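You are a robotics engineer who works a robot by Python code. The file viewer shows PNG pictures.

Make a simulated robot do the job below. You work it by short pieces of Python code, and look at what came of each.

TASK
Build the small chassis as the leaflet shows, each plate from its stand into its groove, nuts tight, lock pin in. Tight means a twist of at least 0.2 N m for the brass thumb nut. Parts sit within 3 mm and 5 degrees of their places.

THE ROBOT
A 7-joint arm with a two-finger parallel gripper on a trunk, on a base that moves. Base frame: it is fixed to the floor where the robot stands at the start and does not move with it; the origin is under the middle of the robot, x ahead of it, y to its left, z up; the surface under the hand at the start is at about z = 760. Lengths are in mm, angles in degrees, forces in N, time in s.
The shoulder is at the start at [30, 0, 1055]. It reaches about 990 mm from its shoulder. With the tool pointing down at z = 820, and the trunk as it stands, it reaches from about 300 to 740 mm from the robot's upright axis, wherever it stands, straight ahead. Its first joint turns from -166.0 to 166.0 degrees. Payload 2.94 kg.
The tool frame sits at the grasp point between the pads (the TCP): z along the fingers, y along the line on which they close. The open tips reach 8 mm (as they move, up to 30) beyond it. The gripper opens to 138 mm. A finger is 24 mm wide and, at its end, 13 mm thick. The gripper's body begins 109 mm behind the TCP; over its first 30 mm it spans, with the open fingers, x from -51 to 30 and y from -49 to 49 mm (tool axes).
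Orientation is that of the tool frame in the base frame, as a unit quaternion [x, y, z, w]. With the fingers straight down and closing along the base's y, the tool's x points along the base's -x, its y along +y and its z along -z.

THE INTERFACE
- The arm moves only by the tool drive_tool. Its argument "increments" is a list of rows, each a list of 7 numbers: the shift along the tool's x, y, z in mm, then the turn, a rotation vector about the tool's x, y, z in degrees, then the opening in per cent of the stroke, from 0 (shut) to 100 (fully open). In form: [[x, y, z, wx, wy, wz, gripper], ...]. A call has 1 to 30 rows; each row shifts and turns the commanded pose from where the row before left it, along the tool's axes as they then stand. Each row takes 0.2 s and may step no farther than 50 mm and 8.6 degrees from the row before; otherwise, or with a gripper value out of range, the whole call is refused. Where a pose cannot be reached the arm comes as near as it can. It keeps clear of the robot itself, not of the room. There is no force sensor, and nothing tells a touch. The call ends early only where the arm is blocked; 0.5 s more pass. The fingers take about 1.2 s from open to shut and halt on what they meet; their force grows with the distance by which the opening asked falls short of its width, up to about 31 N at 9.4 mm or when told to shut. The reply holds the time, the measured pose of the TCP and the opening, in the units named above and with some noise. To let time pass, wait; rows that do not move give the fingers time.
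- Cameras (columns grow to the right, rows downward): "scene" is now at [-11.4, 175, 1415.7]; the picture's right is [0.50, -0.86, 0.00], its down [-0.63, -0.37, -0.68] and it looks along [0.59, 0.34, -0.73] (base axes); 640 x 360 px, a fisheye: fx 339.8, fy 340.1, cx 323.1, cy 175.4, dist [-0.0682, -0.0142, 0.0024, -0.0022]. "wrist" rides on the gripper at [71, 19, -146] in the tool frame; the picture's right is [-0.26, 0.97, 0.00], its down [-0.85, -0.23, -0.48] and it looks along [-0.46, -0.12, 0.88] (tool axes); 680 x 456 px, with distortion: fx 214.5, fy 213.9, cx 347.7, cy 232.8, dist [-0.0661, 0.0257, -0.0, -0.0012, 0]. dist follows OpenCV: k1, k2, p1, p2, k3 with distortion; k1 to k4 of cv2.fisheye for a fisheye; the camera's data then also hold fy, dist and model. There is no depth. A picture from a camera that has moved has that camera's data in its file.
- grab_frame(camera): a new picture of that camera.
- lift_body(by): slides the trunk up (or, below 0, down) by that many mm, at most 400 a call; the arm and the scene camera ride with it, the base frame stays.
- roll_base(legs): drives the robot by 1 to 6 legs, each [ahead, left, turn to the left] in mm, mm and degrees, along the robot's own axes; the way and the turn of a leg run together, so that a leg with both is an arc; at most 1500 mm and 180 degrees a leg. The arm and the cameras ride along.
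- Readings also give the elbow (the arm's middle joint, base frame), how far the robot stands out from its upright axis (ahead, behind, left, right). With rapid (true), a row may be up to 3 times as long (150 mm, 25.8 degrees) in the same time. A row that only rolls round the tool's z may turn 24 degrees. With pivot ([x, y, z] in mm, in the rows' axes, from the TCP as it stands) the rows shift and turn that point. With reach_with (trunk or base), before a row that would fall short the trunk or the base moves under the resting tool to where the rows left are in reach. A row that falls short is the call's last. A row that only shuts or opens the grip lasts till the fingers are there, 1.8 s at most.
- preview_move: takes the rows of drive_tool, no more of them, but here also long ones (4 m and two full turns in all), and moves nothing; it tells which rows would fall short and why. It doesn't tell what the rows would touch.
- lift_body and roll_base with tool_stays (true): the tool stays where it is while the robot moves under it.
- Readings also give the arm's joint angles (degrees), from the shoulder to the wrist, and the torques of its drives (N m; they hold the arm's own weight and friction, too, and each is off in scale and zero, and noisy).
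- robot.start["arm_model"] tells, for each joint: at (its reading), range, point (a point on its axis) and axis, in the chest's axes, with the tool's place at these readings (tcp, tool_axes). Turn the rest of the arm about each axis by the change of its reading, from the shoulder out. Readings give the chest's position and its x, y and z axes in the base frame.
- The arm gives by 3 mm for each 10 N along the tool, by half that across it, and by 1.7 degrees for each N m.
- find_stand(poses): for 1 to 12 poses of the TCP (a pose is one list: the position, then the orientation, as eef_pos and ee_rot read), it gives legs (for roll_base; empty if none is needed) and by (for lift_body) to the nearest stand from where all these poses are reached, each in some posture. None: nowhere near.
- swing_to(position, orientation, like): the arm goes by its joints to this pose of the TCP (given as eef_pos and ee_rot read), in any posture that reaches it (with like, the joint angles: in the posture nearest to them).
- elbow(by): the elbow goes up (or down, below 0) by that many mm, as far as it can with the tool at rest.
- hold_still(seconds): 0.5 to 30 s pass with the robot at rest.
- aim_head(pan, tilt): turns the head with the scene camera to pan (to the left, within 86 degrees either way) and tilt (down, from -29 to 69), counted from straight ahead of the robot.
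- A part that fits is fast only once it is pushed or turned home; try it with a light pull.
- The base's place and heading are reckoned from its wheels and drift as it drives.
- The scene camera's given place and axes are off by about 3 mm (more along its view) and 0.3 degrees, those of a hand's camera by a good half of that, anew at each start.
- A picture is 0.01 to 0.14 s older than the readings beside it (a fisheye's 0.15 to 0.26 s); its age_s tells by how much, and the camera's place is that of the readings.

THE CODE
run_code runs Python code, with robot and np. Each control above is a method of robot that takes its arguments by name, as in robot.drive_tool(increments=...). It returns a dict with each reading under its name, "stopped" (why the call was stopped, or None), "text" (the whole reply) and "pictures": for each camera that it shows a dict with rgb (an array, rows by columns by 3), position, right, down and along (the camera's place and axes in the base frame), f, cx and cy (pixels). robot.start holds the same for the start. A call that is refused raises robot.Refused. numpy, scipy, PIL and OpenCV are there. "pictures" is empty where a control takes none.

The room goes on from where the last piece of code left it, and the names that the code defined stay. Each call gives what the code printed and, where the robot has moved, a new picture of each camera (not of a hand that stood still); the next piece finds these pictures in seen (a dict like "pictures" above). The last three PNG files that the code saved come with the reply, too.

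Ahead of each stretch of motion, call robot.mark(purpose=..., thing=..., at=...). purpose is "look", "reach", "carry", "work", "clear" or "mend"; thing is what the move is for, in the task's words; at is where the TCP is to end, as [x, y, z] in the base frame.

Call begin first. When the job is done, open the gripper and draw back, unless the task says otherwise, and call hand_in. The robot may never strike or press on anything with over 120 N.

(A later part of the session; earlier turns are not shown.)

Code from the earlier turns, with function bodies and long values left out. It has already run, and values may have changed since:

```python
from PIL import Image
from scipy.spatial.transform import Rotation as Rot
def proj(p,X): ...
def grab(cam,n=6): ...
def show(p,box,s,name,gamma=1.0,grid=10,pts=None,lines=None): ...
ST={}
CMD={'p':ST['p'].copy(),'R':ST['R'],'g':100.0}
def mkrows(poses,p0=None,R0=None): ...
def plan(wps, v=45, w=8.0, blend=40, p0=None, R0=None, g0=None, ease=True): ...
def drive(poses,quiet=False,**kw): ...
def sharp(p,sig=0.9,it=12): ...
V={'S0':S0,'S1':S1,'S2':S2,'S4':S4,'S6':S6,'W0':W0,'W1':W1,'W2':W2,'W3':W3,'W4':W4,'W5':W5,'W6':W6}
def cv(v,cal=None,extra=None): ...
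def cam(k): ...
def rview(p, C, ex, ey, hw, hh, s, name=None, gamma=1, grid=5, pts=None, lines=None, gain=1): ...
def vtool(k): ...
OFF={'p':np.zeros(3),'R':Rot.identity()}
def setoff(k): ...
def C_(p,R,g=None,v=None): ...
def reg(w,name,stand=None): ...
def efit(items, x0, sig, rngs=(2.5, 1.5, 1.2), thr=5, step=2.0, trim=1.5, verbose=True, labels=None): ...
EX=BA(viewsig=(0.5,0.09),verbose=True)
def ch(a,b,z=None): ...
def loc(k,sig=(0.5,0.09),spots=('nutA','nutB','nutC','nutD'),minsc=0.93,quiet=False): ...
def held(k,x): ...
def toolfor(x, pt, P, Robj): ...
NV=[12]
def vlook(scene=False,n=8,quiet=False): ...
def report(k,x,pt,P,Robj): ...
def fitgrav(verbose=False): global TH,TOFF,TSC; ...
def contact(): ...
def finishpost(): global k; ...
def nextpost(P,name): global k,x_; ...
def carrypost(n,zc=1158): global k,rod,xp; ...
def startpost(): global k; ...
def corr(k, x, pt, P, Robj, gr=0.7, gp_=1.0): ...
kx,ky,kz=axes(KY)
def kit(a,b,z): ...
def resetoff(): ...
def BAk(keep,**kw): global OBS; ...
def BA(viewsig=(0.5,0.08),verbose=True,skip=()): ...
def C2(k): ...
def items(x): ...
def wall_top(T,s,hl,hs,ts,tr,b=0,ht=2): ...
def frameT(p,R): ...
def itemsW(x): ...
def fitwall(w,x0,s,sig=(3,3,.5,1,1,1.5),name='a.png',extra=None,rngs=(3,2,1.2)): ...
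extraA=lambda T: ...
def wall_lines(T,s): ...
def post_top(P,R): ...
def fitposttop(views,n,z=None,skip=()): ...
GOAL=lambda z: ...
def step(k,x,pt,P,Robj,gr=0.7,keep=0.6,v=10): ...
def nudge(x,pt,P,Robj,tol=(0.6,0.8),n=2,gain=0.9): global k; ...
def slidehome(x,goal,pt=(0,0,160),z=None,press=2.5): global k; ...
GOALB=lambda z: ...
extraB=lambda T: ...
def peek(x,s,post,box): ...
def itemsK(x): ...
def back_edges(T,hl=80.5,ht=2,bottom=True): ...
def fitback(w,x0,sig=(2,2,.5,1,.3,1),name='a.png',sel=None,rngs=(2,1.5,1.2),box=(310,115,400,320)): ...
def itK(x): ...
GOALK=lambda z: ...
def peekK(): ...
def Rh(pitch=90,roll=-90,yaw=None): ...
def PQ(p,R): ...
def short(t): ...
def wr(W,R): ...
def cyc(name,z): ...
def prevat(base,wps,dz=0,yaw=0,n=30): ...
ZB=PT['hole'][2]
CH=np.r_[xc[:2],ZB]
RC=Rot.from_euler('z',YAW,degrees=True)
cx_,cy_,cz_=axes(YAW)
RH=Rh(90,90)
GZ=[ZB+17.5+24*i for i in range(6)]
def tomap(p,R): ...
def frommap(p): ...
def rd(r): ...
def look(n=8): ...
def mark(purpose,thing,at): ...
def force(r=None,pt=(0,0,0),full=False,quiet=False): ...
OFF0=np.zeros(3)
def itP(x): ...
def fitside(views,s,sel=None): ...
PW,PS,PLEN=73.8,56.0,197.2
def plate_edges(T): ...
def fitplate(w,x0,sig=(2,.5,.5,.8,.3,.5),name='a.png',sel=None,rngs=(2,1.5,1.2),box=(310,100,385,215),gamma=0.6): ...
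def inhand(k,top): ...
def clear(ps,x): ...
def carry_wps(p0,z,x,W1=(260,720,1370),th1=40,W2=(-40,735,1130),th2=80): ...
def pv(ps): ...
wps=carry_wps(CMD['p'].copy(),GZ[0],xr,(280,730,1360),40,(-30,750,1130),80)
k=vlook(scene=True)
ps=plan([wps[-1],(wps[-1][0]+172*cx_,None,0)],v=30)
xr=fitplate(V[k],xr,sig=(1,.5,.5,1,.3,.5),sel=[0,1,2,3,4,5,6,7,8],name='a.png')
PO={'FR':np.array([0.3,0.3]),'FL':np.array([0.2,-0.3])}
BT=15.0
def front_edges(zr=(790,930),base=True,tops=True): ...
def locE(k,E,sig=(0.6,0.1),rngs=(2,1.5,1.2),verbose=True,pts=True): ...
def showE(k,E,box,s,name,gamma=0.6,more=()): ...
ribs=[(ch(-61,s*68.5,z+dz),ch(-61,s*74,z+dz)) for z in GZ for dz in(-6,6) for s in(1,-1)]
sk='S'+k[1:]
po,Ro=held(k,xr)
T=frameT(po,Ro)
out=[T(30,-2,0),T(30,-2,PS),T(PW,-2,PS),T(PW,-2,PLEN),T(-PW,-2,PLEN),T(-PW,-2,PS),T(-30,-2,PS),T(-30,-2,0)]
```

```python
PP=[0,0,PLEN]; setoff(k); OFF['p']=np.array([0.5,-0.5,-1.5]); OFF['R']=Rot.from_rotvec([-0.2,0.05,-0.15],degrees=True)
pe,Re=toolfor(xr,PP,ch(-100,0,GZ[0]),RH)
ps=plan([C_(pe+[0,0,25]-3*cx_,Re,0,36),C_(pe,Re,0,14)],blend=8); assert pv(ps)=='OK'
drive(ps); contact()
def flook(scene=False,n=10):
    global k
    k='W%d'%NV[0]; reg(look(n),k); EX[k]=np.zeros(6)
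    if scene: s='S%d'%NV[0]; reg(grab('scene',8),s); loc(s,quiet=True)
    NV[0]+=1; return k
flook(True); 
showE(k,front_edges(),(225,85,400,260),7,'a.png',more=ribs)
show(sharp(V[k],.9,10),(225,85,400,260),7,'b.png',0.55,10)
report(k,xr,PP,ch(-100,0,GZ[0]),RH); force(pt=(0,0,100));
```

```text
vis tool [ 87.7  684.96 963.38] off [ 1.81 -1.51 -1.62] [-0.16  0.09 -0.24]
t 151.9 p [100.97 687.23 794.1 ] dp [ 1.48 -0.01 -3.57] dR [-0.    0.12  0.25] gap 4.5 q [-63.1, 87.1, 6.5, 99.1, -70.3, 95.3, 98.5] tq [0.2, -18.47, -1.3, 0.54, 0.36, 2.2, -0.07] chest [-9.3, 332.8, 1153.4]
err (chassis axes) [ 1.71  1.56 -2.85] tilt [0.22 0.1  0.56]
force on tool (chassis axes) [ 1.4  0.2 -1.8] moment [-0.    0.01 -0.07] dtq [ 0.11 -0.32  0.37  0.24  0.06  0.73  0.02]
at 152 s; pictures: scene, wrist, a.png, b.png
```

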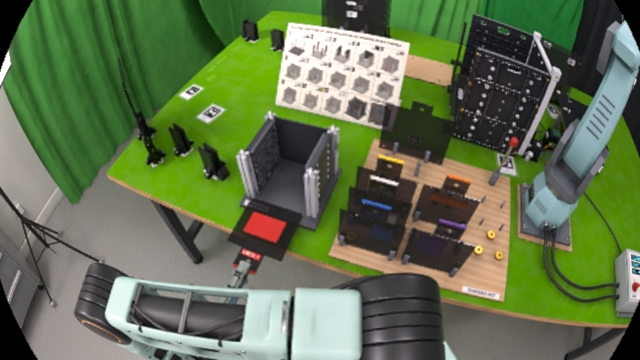

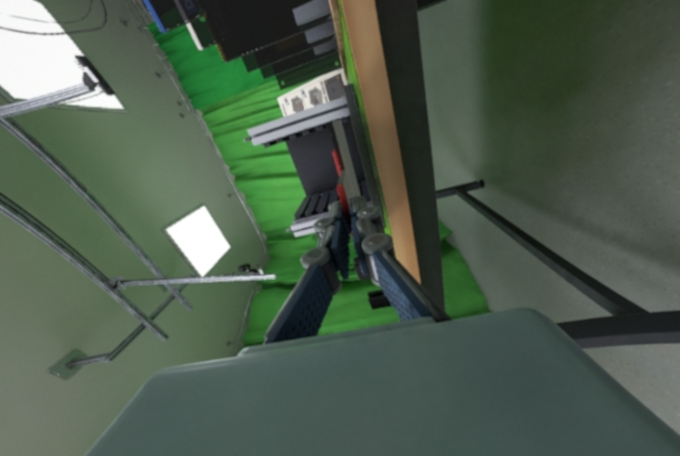

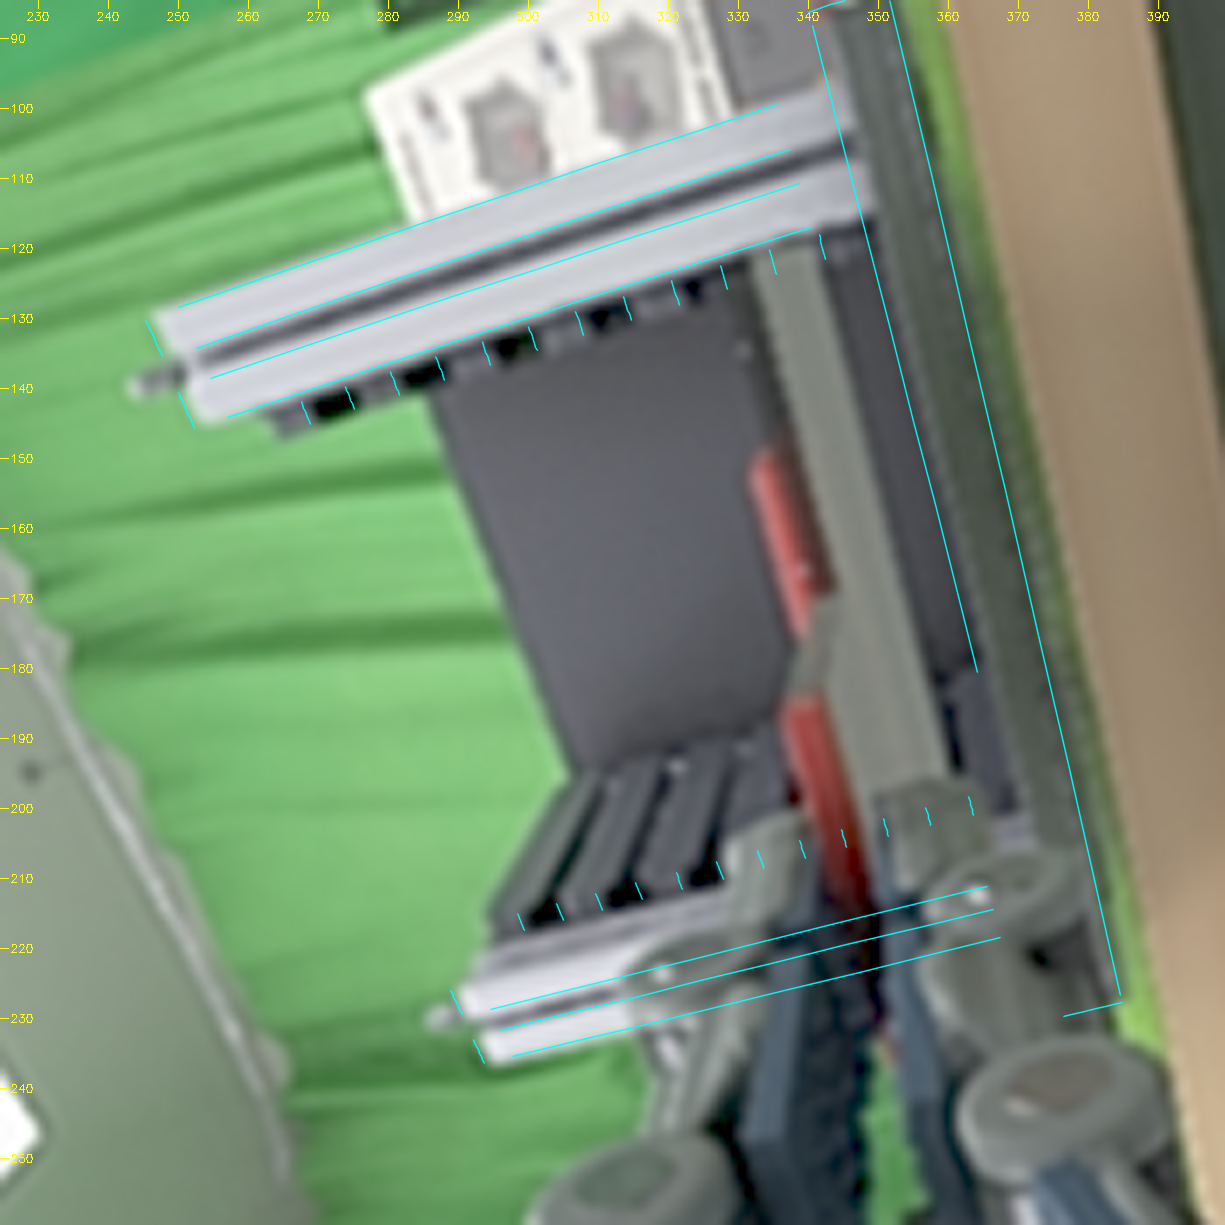

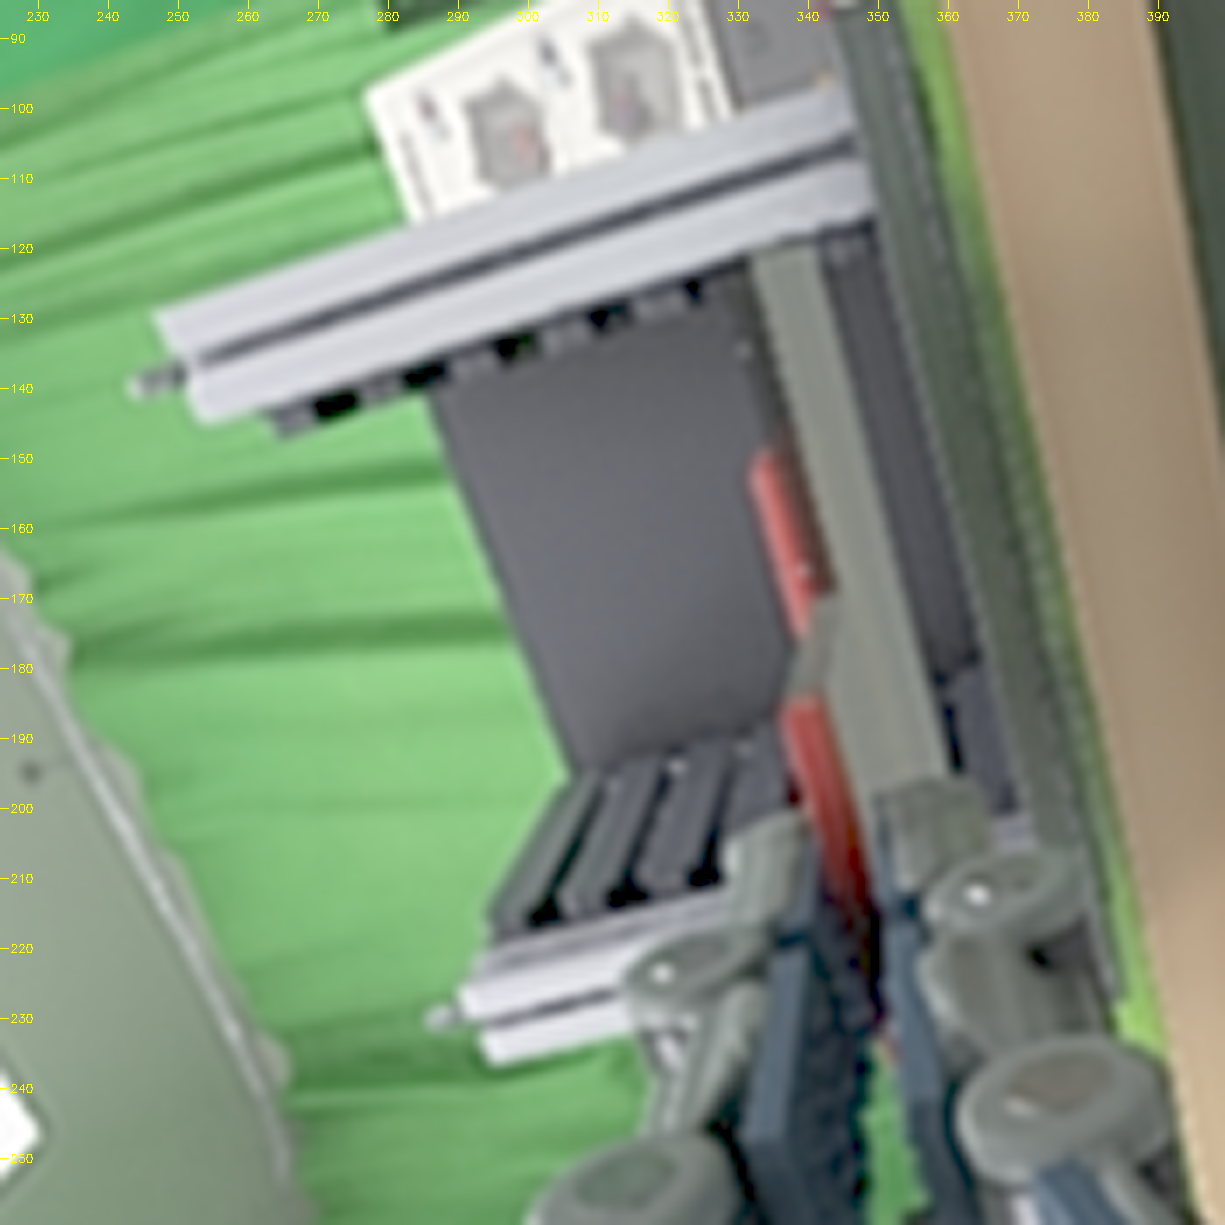

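```python
import inspect
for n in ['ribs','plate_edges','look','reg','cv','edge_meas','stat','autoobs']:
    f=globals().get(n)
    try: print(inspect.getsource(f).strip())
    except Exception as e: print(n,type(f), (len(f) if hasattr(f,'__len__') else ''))
print(PO); print(GZ, xr, OFF, OFF0)
k=flook(True)
show(V[k],(0,0,680,456),2,'a.png',0.7,50)
s='S%d'%(NV[0]-1)
show(V[s],(0,0,640,360),2,'b.png',0.7,50)
```

```text
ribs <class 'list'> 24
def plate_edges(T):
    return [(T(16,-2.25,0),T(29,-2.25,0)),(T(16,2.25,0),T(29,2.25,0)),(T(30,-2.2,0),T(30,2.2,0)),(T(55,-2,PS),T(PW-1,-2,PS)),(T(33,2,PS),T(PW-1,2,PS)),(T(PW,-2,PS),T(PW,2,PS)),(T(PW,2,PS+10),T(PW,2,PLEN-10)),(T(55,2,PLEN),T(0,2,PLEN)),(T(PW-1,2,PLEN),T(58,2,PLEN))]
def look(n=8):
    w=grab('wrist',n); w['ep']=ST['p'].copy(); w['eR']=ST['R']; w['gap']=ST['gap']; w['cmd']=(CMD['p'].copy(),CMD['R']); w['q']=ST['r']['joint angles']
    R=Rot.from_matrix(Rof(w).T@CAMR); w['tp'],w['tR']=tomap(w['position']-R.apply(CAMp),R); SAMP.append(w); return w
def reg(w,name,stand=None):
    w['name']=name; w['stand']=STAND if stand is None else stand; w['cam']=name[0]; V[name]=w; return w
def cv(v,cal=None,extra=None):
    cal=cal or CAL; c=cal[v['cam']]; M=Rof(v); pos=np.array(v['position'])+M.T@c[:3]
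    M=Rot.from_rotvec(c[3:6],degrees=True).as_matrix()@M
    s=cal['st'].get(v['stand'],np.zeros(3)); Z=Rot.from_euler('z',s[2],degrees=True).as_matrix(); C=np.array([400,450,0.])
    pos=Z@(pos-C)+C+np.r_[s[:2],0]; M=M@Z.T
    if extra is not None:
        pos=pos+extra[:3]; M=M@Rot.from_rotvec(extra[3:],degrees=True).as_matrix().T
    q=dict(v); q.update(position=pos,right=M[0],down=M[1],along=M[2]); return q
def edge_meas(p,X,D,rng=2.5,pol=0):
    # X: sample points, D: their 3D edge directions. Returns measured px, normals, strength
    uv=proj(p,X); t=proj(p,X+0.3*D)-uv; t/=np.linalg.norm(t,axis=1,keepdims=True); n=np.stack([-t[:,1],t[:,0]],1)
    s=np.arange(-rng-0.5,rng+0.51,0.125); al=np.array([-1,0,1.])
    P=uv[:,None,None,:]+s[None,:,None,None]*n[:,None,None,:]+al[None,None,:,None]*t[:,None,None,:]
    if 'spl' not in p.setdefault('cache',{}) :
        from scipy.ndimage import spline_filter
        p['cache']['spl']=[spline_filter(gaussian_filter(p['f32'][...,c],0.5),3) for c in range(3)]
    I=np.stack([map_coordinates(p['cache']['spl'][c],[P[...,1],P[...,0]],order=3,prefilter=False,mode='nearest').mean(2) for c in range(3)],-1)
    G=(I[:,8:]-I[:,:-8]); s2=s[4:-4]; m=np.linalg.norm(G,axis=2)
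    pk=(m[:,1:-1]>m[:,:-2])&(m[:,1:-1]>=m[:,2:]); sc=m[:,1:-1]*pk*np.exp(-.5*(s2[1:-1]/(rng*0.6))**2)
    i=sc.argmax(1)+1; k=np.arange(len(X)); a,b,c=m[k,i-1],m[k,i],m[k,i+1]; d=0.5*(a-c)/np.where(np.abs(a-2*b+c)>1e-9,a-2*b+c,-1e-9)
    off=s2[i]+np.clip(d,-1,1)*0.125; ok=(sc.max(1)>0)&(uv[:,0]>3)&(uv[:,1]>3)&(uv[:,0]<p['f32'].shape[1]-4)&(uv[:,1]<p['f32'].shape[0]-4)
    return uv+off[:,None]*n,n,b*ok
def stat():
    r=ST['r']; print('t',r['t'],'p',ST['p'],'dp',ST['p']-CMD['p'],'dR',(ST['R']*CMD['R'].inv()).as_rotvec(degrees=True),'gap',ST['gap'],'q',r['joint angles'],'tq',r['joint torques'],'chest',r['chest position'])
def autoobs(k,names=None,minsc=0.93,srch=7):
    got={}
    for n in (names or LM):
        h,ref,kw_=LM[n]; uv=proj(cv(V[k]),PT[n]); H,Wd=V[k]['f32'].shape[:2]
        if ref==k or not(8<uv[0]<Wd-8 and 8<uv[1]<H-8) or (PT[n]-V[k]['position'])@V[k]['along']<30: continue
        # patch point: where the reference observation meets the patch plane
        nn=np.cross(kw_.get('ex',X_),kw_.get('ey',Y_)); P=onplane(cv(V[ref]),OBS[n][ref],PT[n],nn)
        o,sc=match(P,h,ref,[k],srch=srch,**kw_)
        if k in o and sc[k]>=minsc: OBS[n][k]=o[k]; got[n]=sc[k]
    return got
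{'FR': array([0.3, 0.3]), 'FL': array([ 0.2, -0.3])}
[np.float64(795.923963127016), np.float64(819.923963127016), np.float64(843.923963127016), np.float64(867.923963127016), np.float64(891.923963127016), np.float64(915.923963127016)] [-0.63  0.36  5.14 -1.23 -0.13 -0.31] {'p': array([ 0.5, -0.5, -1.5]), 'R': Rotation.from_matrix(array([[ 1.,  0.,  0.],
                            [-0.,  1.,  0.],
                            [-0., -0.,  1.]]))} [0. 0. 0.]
at 152 s; pictures: a.png, b.png
```

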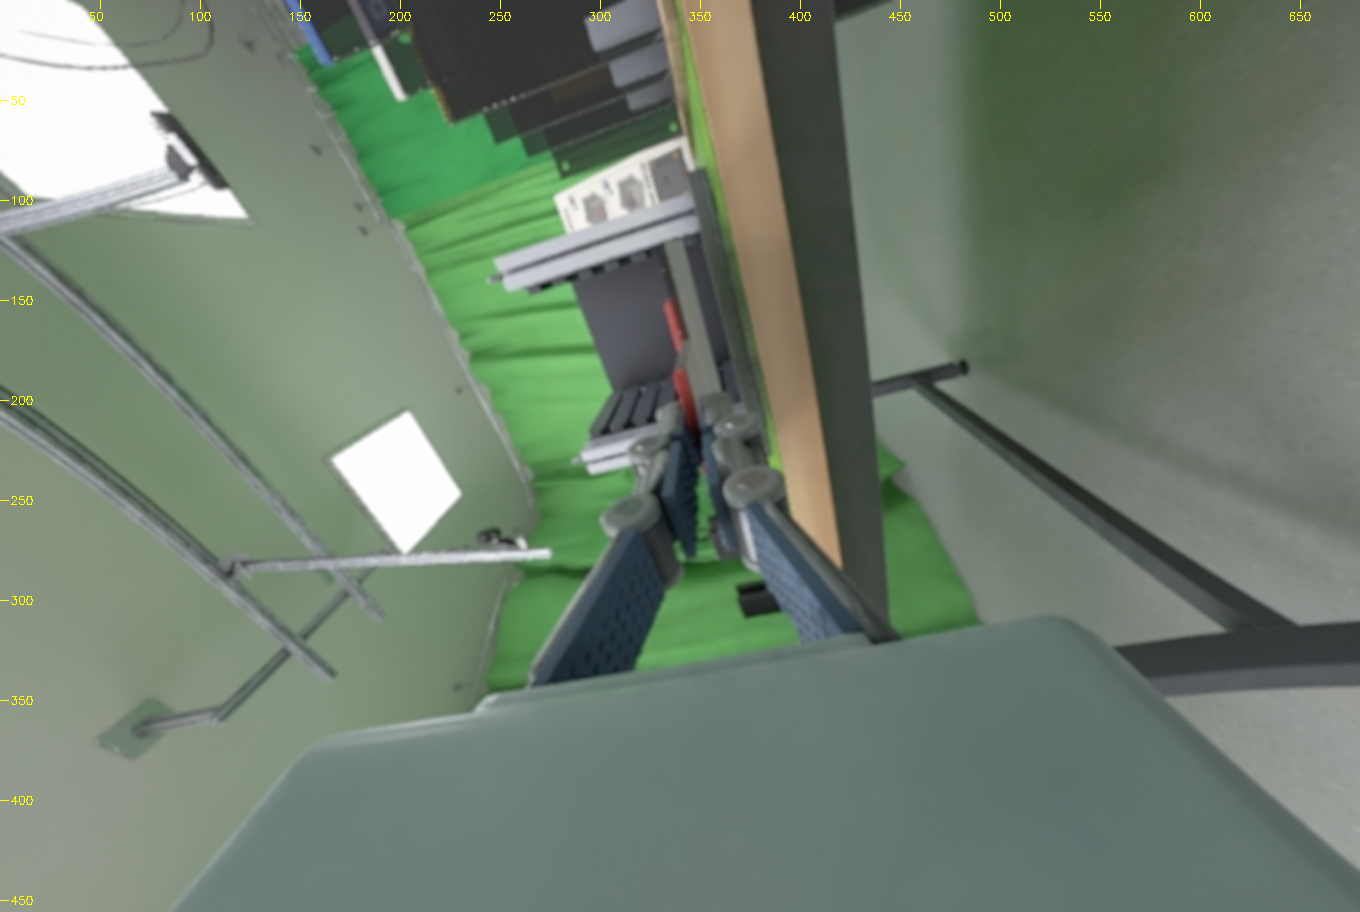

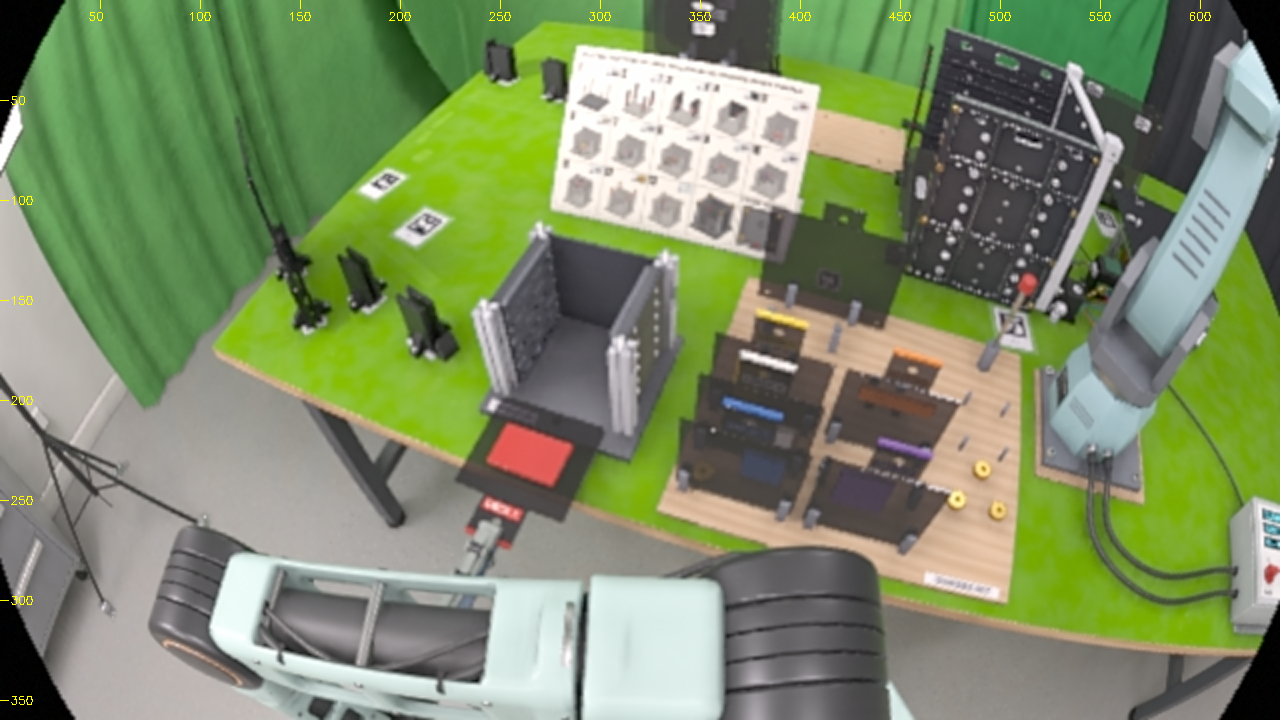

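```python
print(k,[ (np.round(RC.inv().apply(A-CH),1),np.round(RC.inv().apply(B-CH),1)) for A,B in ribs[:4]])
print([ (np.round(RC.inv().apply(A-CH),1),np.round(RC.inv().apply(B-CH),1)) for A,B in ribs[12:16]])
E=front_edges()
for i,(A,B) in enumerate(E): print(i,np.round(RC.inv().apply(A-CH),1),np.round(RC.inv().apply(B-CH),1))
show(sharp(V[k],.9,8),(235,75,385,250),7,'a.png',0.6,10)
showE(k,E,(235,75,385,250),7,'b.png',0.6,more=ribs)
```

```text
W61 [(array([-61. ,  68.5,  11.5]), array([-61. ,  74. ,  11.5])), (array([-61. , -68.5,  11.5]), array([-61. , -74. ,  11.5])), (array([-61. ,  68.5,  23.5]), array([-61. ,  74. ,  23.5])), (array([-61. , -68.5,  23.5]), array([-61. , -74. ,  23.5]))]
[(array([-61. ,  68.5,  83.5]), array([-61. ,  74. ,  83.5])), (array([-61. , -68.5,  83.5]), array([-61. , -74. ,  83.5])), (array([-61. ,  68.5,  95.5]), array([-61. ,  74. ,  95.5])), (array([-61. , -68.5,  95.5]), array([-61. , -74. ,  95.5]))]
0 [-86.7 -99.8  11.6] [-86.7 -99.8 151.6]
1 [-86.7 -91.1  11.6] [-86.7 -91.1 151.6]
2 [-86.7 -84.3  11.6] [-86.7 -84.3 151.6]
3 [-86.7 -75.6  11.6] [-86.7 -75.6 151.6]
4 [-86.7 -99.7 160. ] [-86.7 -91.7 160. ]
5 [-86.7 -83.7 160. ] [-86.7 -75.7 160. ]
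6 [-86.8  99.8  11.6] [-86.8  99.8 151.6]
7 [-86.8  91.1  11.6] [-86.8  91.1 151.6]
8 [-86.8  84.3  11.6] [-86.8  84.3 151.6]
9 [-86.8  75.7 160. ] [-86.8  83.7 160. ]
10 [-86.8  91.7 160. ] [-86.8  99.7 160. ]
11 [-118. -108.    0.] [-118.   20.    0.]
12 [-118. -108.  -15.] [-118.  108.  -15.]
13 [-118.  -110.2    0. ] [-118.  -110.2  -15. ]
14 [-118.   110.2    0. ] [-118.   110.2  -15. ]
at 152 s; pictures: a.png, b.png
```

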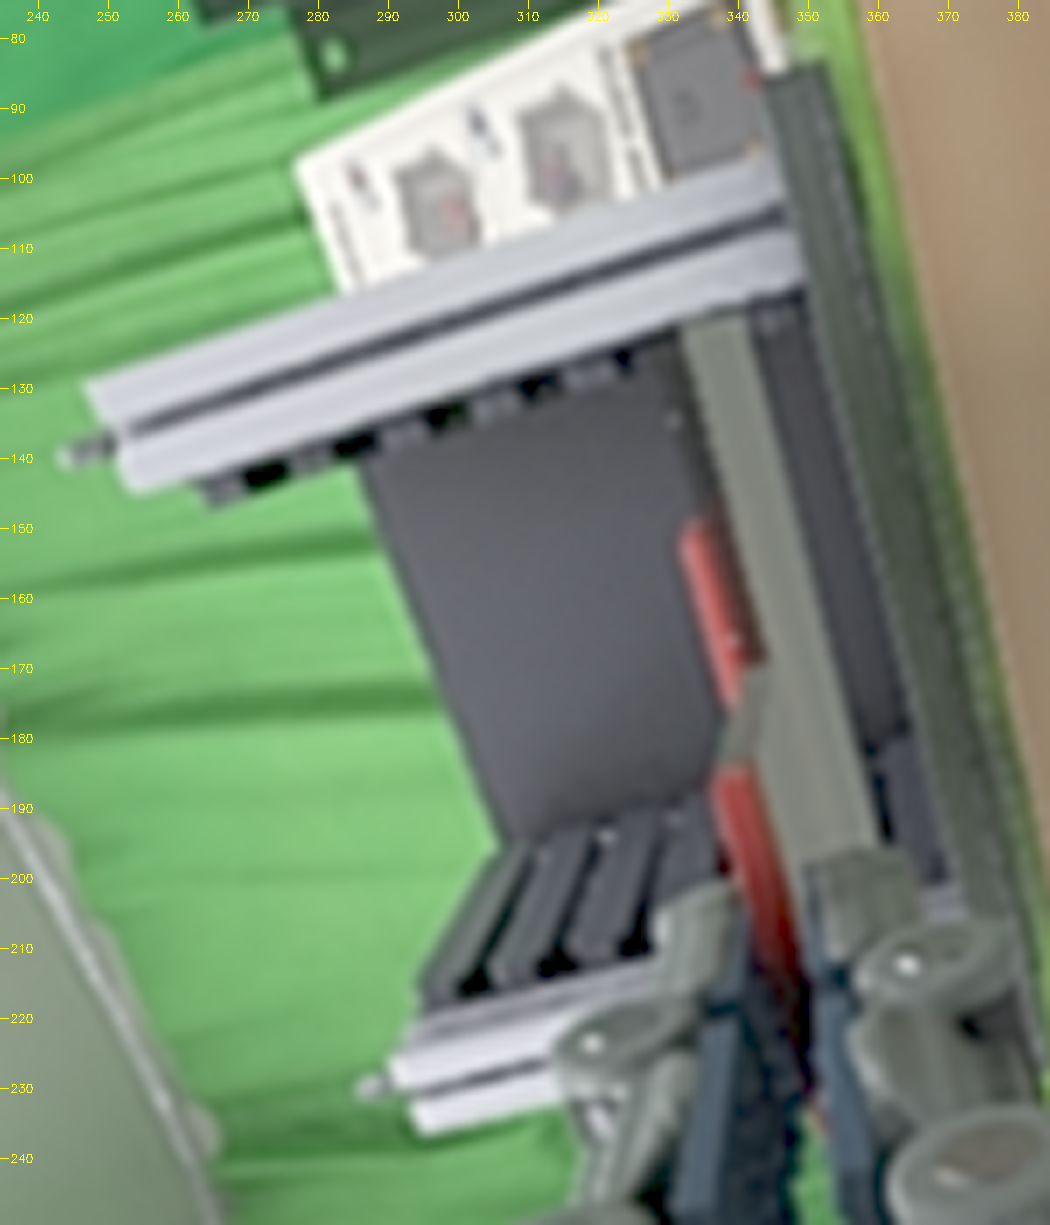

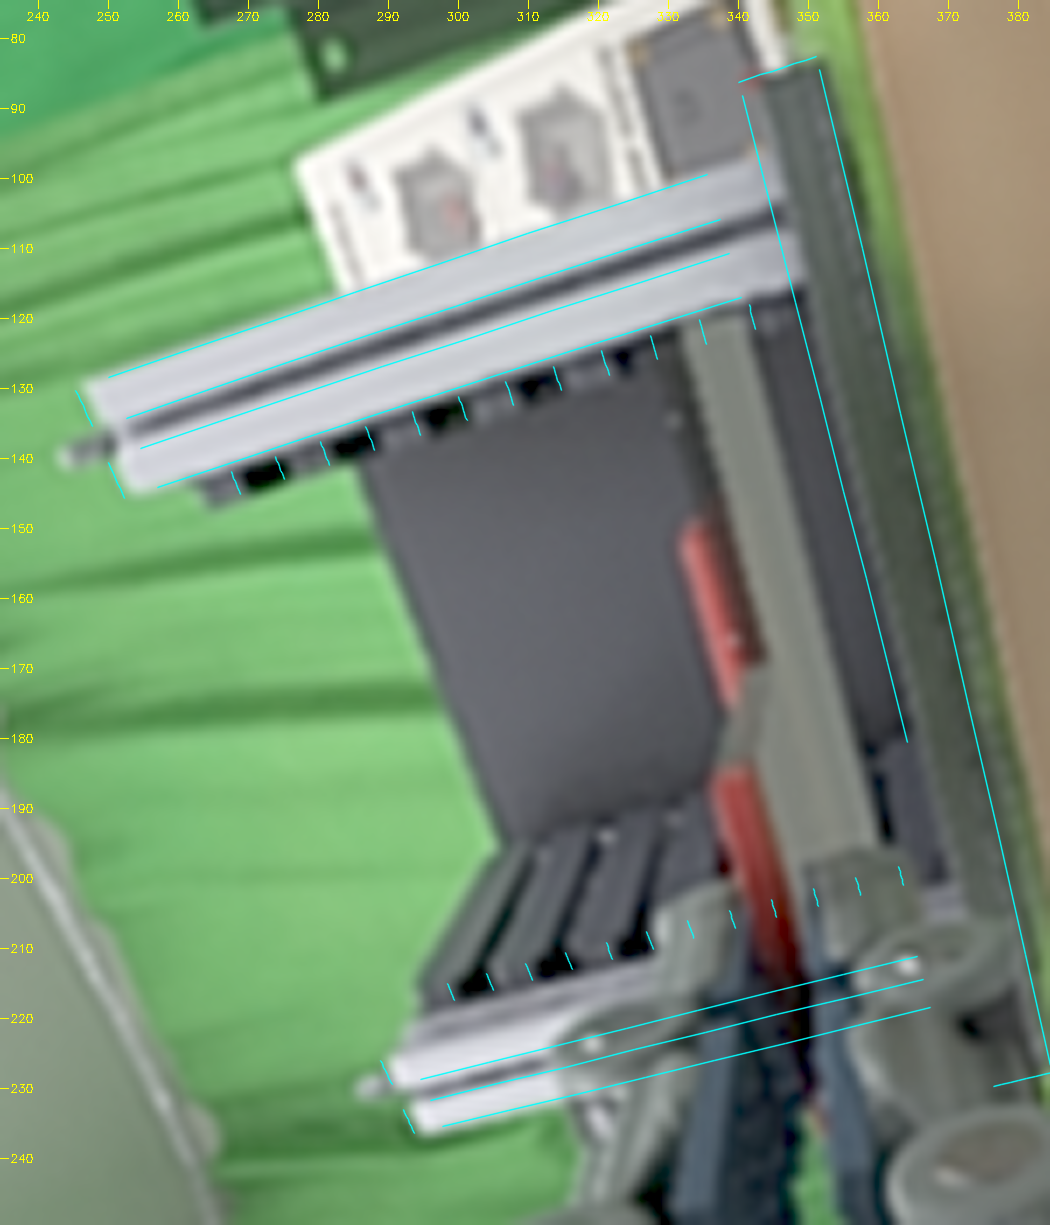

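```python
def vis_edges(k,E,x=None):
    return E
EF=front_edges(zr=(815,932),base=False)
EL=front_edges(zr=(895,932),base=False)
E1=EF[:6]+EL[6:]
Rr=[r for i,r in enumerate(ribs) if i%2==1]; Rl=[r for i,r in enumerate(ribs) if i%2==0]
E2=Rr[2:]+Rl[6:]
x=locE(k,E1,sig=(2,0.25),rngs=(2.5,1.5,1.2))
report(k,xr,PP,ch(-100,0,GZ[0]),RH); print(vtool(k)[0],cam(k)['position'])
x=locE(k,E1+E2,sig=(2,0.25),rngs=(2.5,1.5,1.2))
report(k,xr,PP,ch(-100,0,GZ[0]),RH); print(vtool(k)[0],cam(k)['position'])
po,Ro=held(k,xr); Ep=plate_edges(frameT(po,Ro))
showE(k,E1+E2+E[11:14],(235,75,385,250),7,'b.png',0.6,more=Ep)
```

```text
fit [ 1.6  -0.31  1.46 -0.02 -0.1  -0.08] +- [0.8  1.1  1.25 0.11 0.19 0.17]
  edge res [-1.0, 0.0, None, 0.1, 0.2, -0.1, 0.1, -0.8, 0.1, -0.1, 0.0]
err (chassis axes) [ 3.35  0.66 -0.85] tilt [0.19 0.01 0.48]
[103.42 685.95 795.35] [-38.61 604.32 773.58]
fit [ 1.65 -0.19  1.38 -0.02 -0.14 -0.1 ] +- [0.76 1.07 1.23 0.09 0.18 0.16]
  edge res [-1.0, 0.0, None, 0.1, 0.0, -0.3, 0.1, -0.8, 0.1, -0.2, -0.1, None, 0.0, 0.6, -0.0, 0.3, -0.2, -0.1, -0.2, 0.0, -0.2, -0.6, 0.2, 0.3, 0.3, -0.2, 0.1]
err (chassis axes) [ 3.41  0.66 -0.65] tilt [ 0.18 -0.04  0.47]
[103.48 686.02 795.38] [-38.57 604.44 773.5 ]
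at 152 s; pictures: b.png
```

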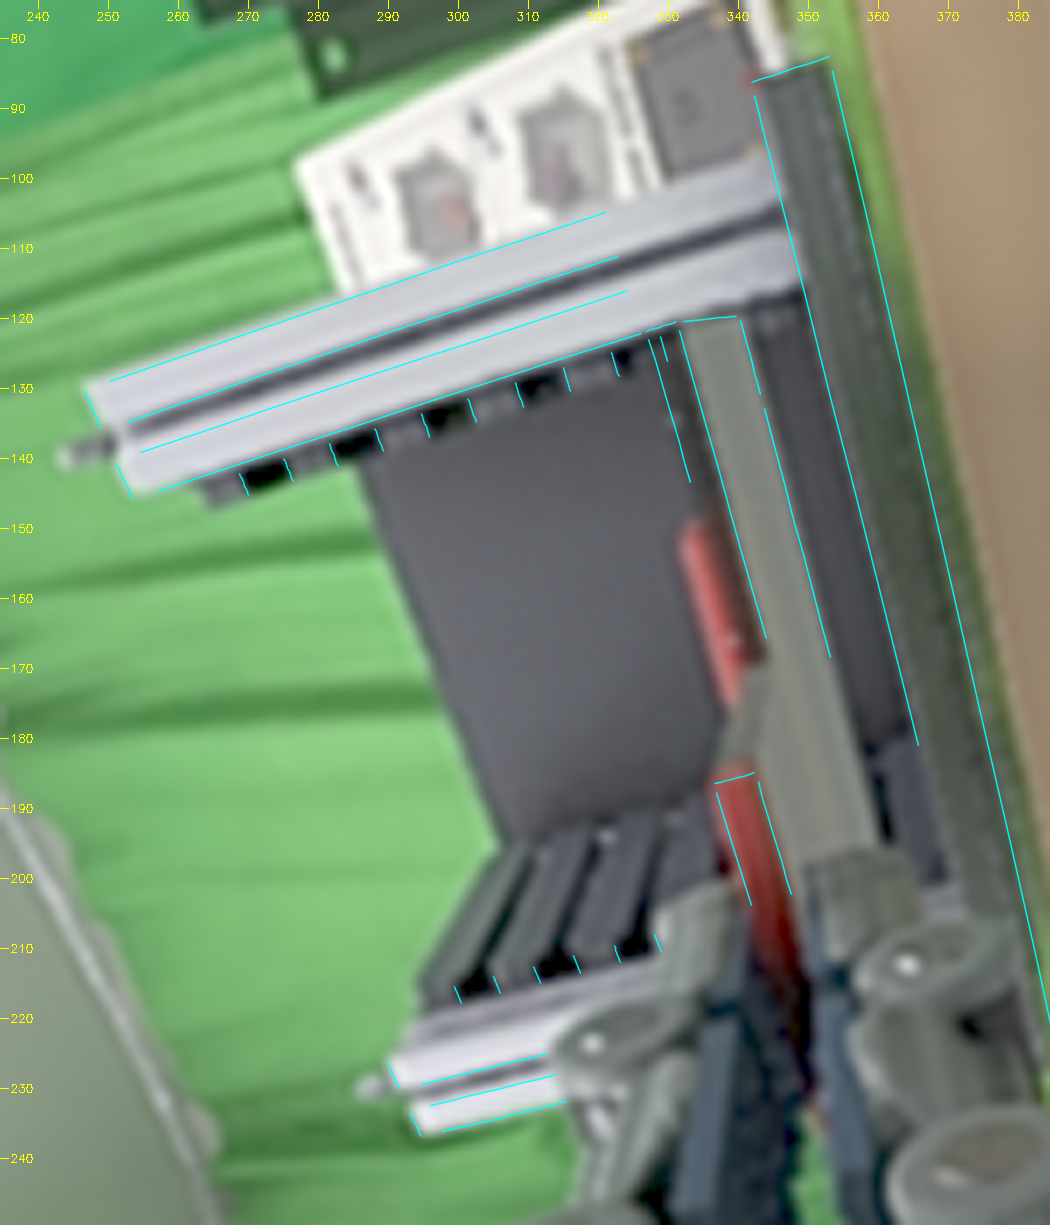

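```python
show(sharp(V[k],.9,12),(312,105,362,145),20,'a.png',0.7,5)
showE(k,E1+E2+Rr[:2],(312,105,362,145),20,'b.png',0.7,more=Ep)
s='S%d'%(NV[0]-1); T=frameT(po,Ro)
outl=[(T(PW,-2,PS),T(PW,-2,PLEN)),(T(-PW,-2,PS),T(-PW,-2,PLEN)),(T(PW,-2,PLEN),T(-PW,-2,PLEN)),(T(PW,-2,PS),T(30,-2,PS)),(T(-PW,-2,PS),T(-30,-2,PS))]
showE(s,front_edges(zr=(779,938)),(220,140,345,275),8,'c.png',0.7,more=outl)
```

```text
at 152 s; pictures: a.png, b.png, c.png
```

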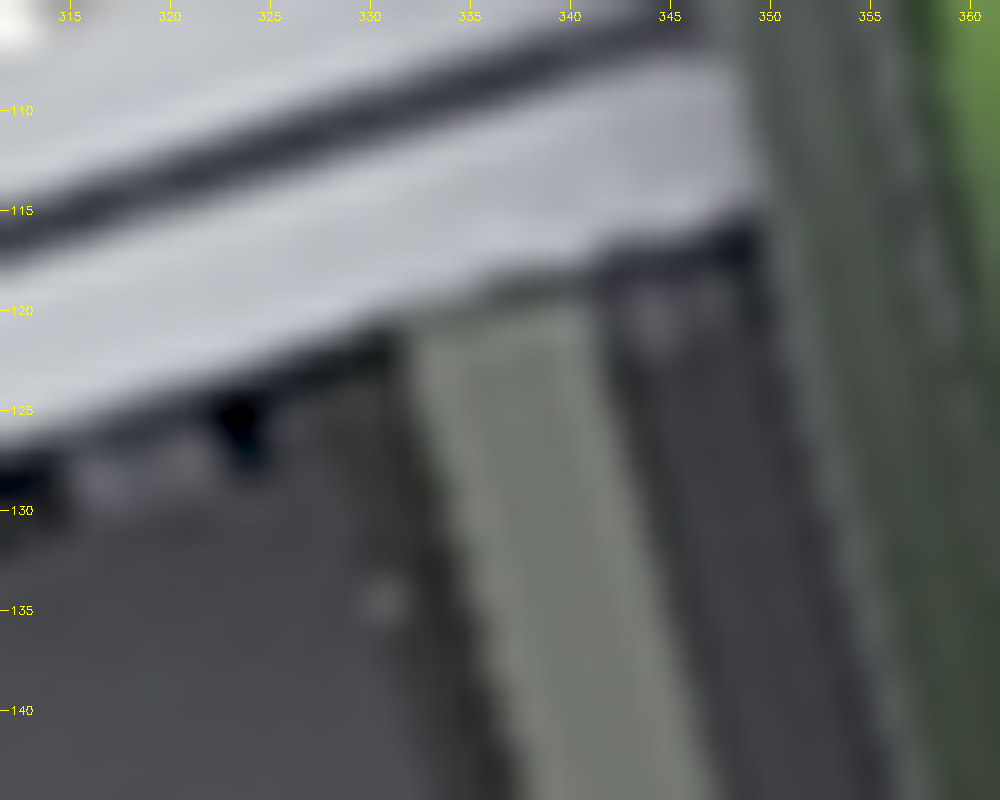

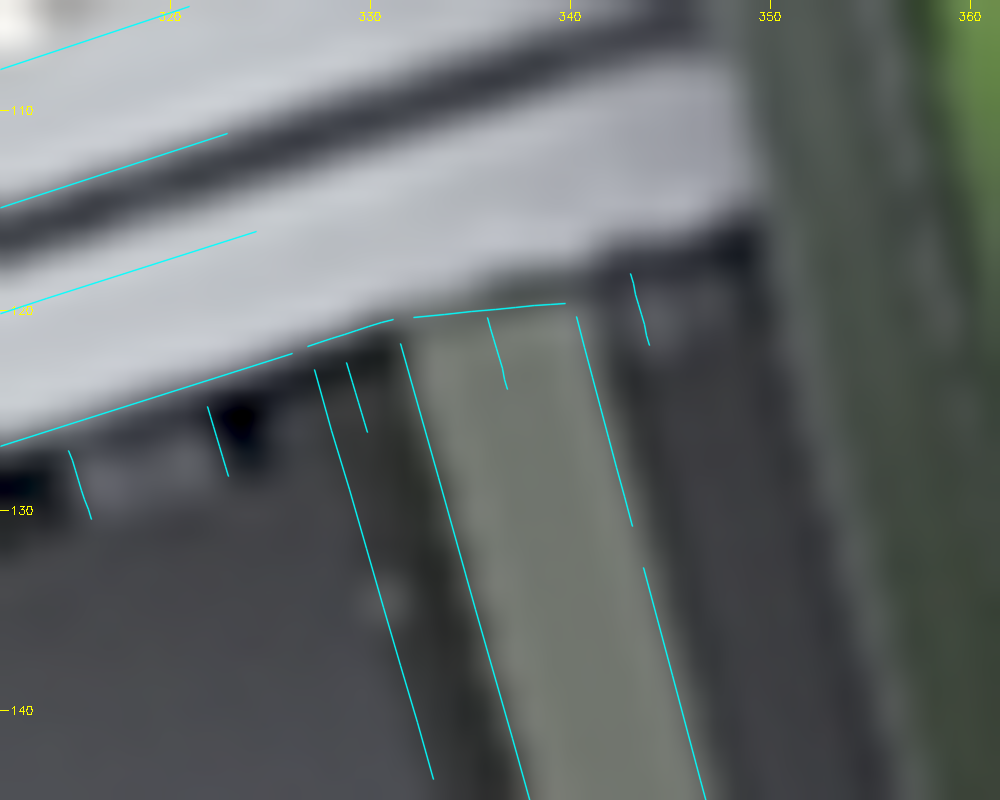

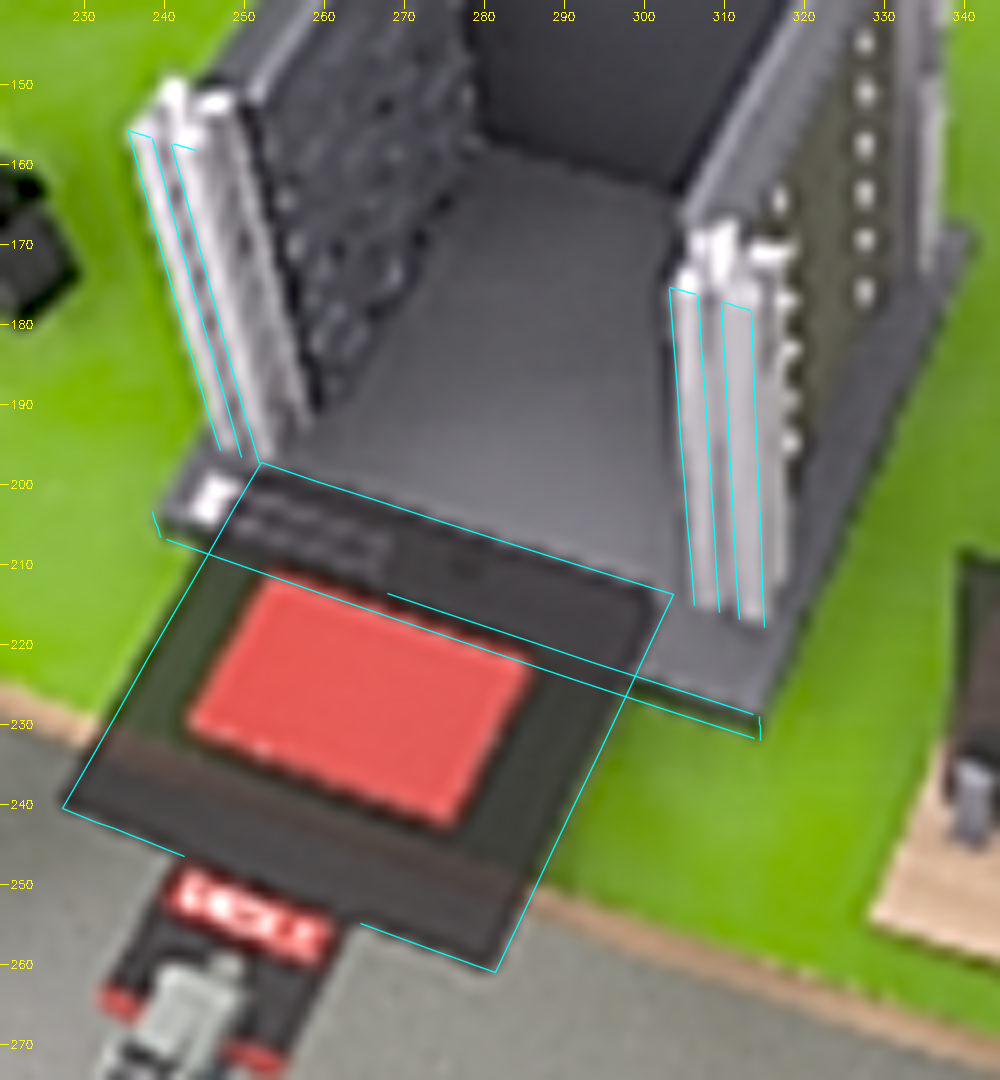

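```python
def plate_outline(T):
    return [(T(PW,2,PS+3),T(PW,2,PLEN-12)),(T(-PW,-2,PS+3),T(-PW,-2,PLEN-12)),(T(PW-8,-2,PLEN),T(-PW+8,-2,PLEN)),(T(PW-2,2,PS),T(34,2,PS)),(T(-PW+2,2,PS),T(-34,2,PS))]
print('scene cam in chassis',RC.inv().apply(cam(s)['position']-CH), EX[s])
cs=C2(s)
def it(x):
    T=frameT(po+RC.apply([x[0],x[1],0]),Rot.from_euler('z',x[2],degrees=True)*Ro)
    return [(cs,A,B) for A,B in plate_outline(lambda a,b,c:T(a*(1+x[3]/PW) if abs(a)==PW else a,b,c))]
xx=efit(it,np.zeros(4),(3,3,1,1),rngs=(1.5,1.2,1.0))
def rep_sc(xx):
    Rn=Rot.from_euler('z',xx[2],degrees=True)*Ro; pn=po+RC.apply([xx[0],xx[1],0]); print('lead',RC.inv().apply(pn+Rn.apply(PP)-CH),'tab',RC.inv().apply(pn-CH))
rep_sc(xx); rep_sc(np.zeros(4))
rview(sharp(cs,.9,10),ch(-130,0,GZ[0]+2),-cy_,cx_,115,130,4.5,'a.png',0.7,10)
Eb=[(ch(-116,-110.2,ZB),ch(90,-110.2,ZB)),(ch(-116,110.2,ZB),ch(-75,110.2,ZB)),(ch(-118,-108,ZB-BT),ch(-118,-85,ZB-BT))]
Es=[E for E in front_edges(zr=(790,930),base=False,tops=False)]
def it2(x):
    return [(cs,A+RC.apply([x[0],x[1],0]),B+RC.apply([x[0],x[1],0])) for A,B in Es+Eb]
efit(it2,np.zeros(2),(2,2),rngs=(1.2,1.0))
```

```text
scene cam in chassis [-518.26 -284.51  732.47] [-0.12 -0.14 -0.07  0.    0.02 -0.1 ]
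fit [ 0.75  2.66 -0.07  0.12] +- [0.2  0.42 0.18 0.18]
  edge res [0.0, 0.0, 0.3, -0.1, 0.2]
lead [-95.84   3.08  16.85] tab [-293.03    1.72   16.72]
lead [-96.59   0.66  16.85] tab [-293.78   -0.94   16.72]
fit [-0.03  0.27] +- [0.38 0.25]
  edge res [-0.3, 0.2, -0.1, -0.1, 0.1, 0.0, 0.0, -0.1, 0.1, -0.4]
at 152 s; pictures: a.png
```

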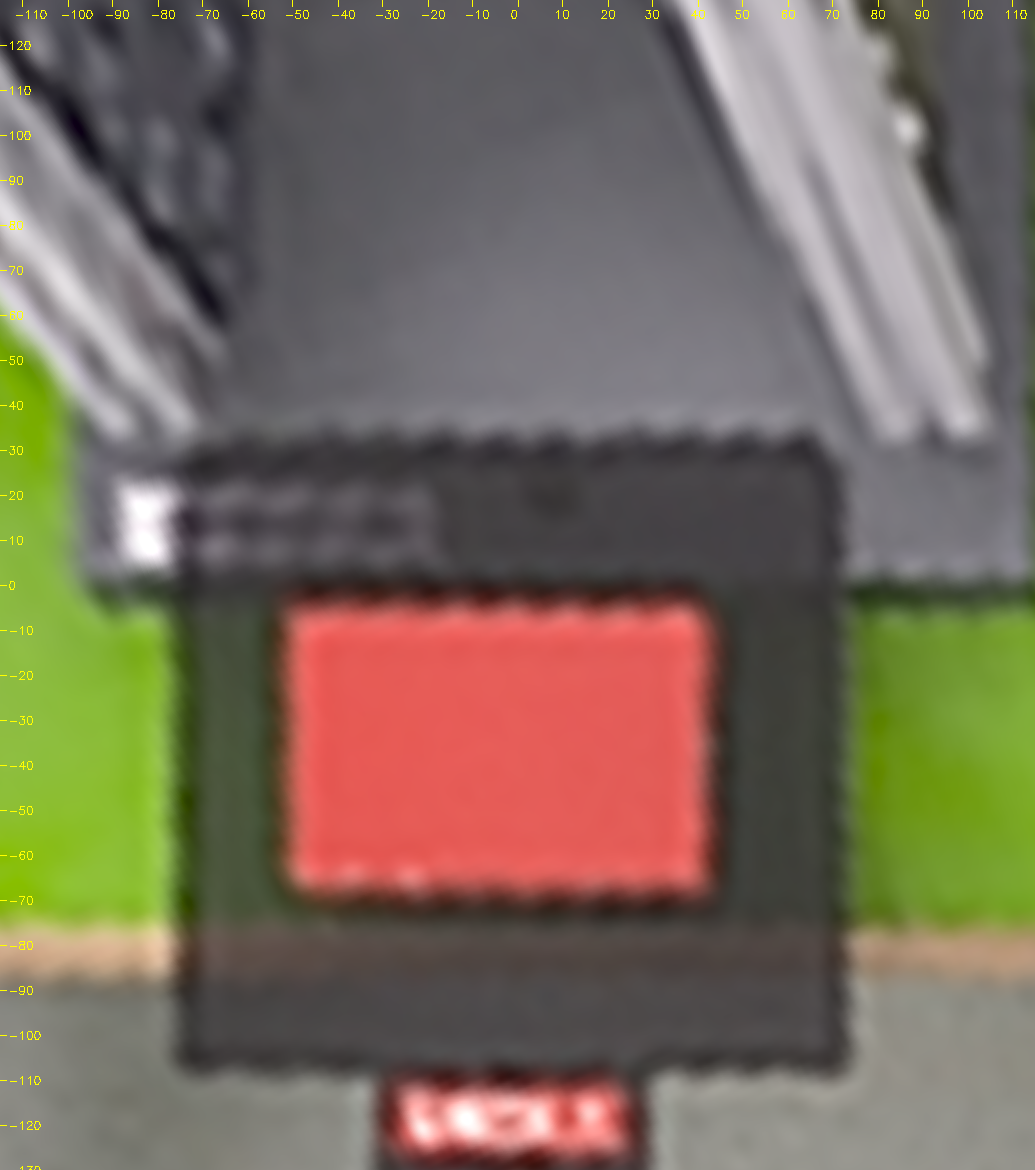

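```python
S_=reg(grab('scene',30),'S%d'%NV[0]); s2='S%d'%NV[0]; NV[0]+=1; loc(s2,quiet=True); cs=C2(s2)
sh=sharp(cs,.8,25)
ims=[rview(sh,po+Ro.apply([a,0,b]),-cy_,cx_,22,22,10,None,0.7,5) for a,b in [(-PW,PLEN),(PW,PLEN),(-PW,PS),(PW,PS)]]
Image.fromarray(np.vstack([np.hstack(ims[:2]),np.hstack(ims[2:])])).save('a.png')
rview(sh,kit(-219,-89.3,800),-ky,cz_,100,60,6,'b.png',0.7,10)
xx=efit(it,np.zeros(4),(3,3,1,1),rngs=(1.5,1.2,1.0)); rep_sc(xx); efit(it2,np.zeros(2),(2,2),rngs=(1.2,1.0))
print(list(V.keys())[-14:])
```

```text
fit [ 0.77  2.67 -0.08  0.11] +- [0.2  0.42 0.18 0.19]
  edge res [0.0, 0.0, 0.3, -0.1, 0.2]
lead [-95.81   3.05  16.85] tab [-293.01    1.72   16.72]
fit [-0.03  0.26] +- [0.38 0.25]
  edge res [-0.3, 0.2, -0.1, -0.1, 0.1, 0.0, 0.0, -0.1, 0.1, -0.4]
['W55', 'S55', 'W56', 'S56', 'W57', 'S57', 'W58', 'W59', 'S59', 'W60', 'S60', 'W61', 'S61', 'S62']
at 152 s; pictures: a.png, b.png
```

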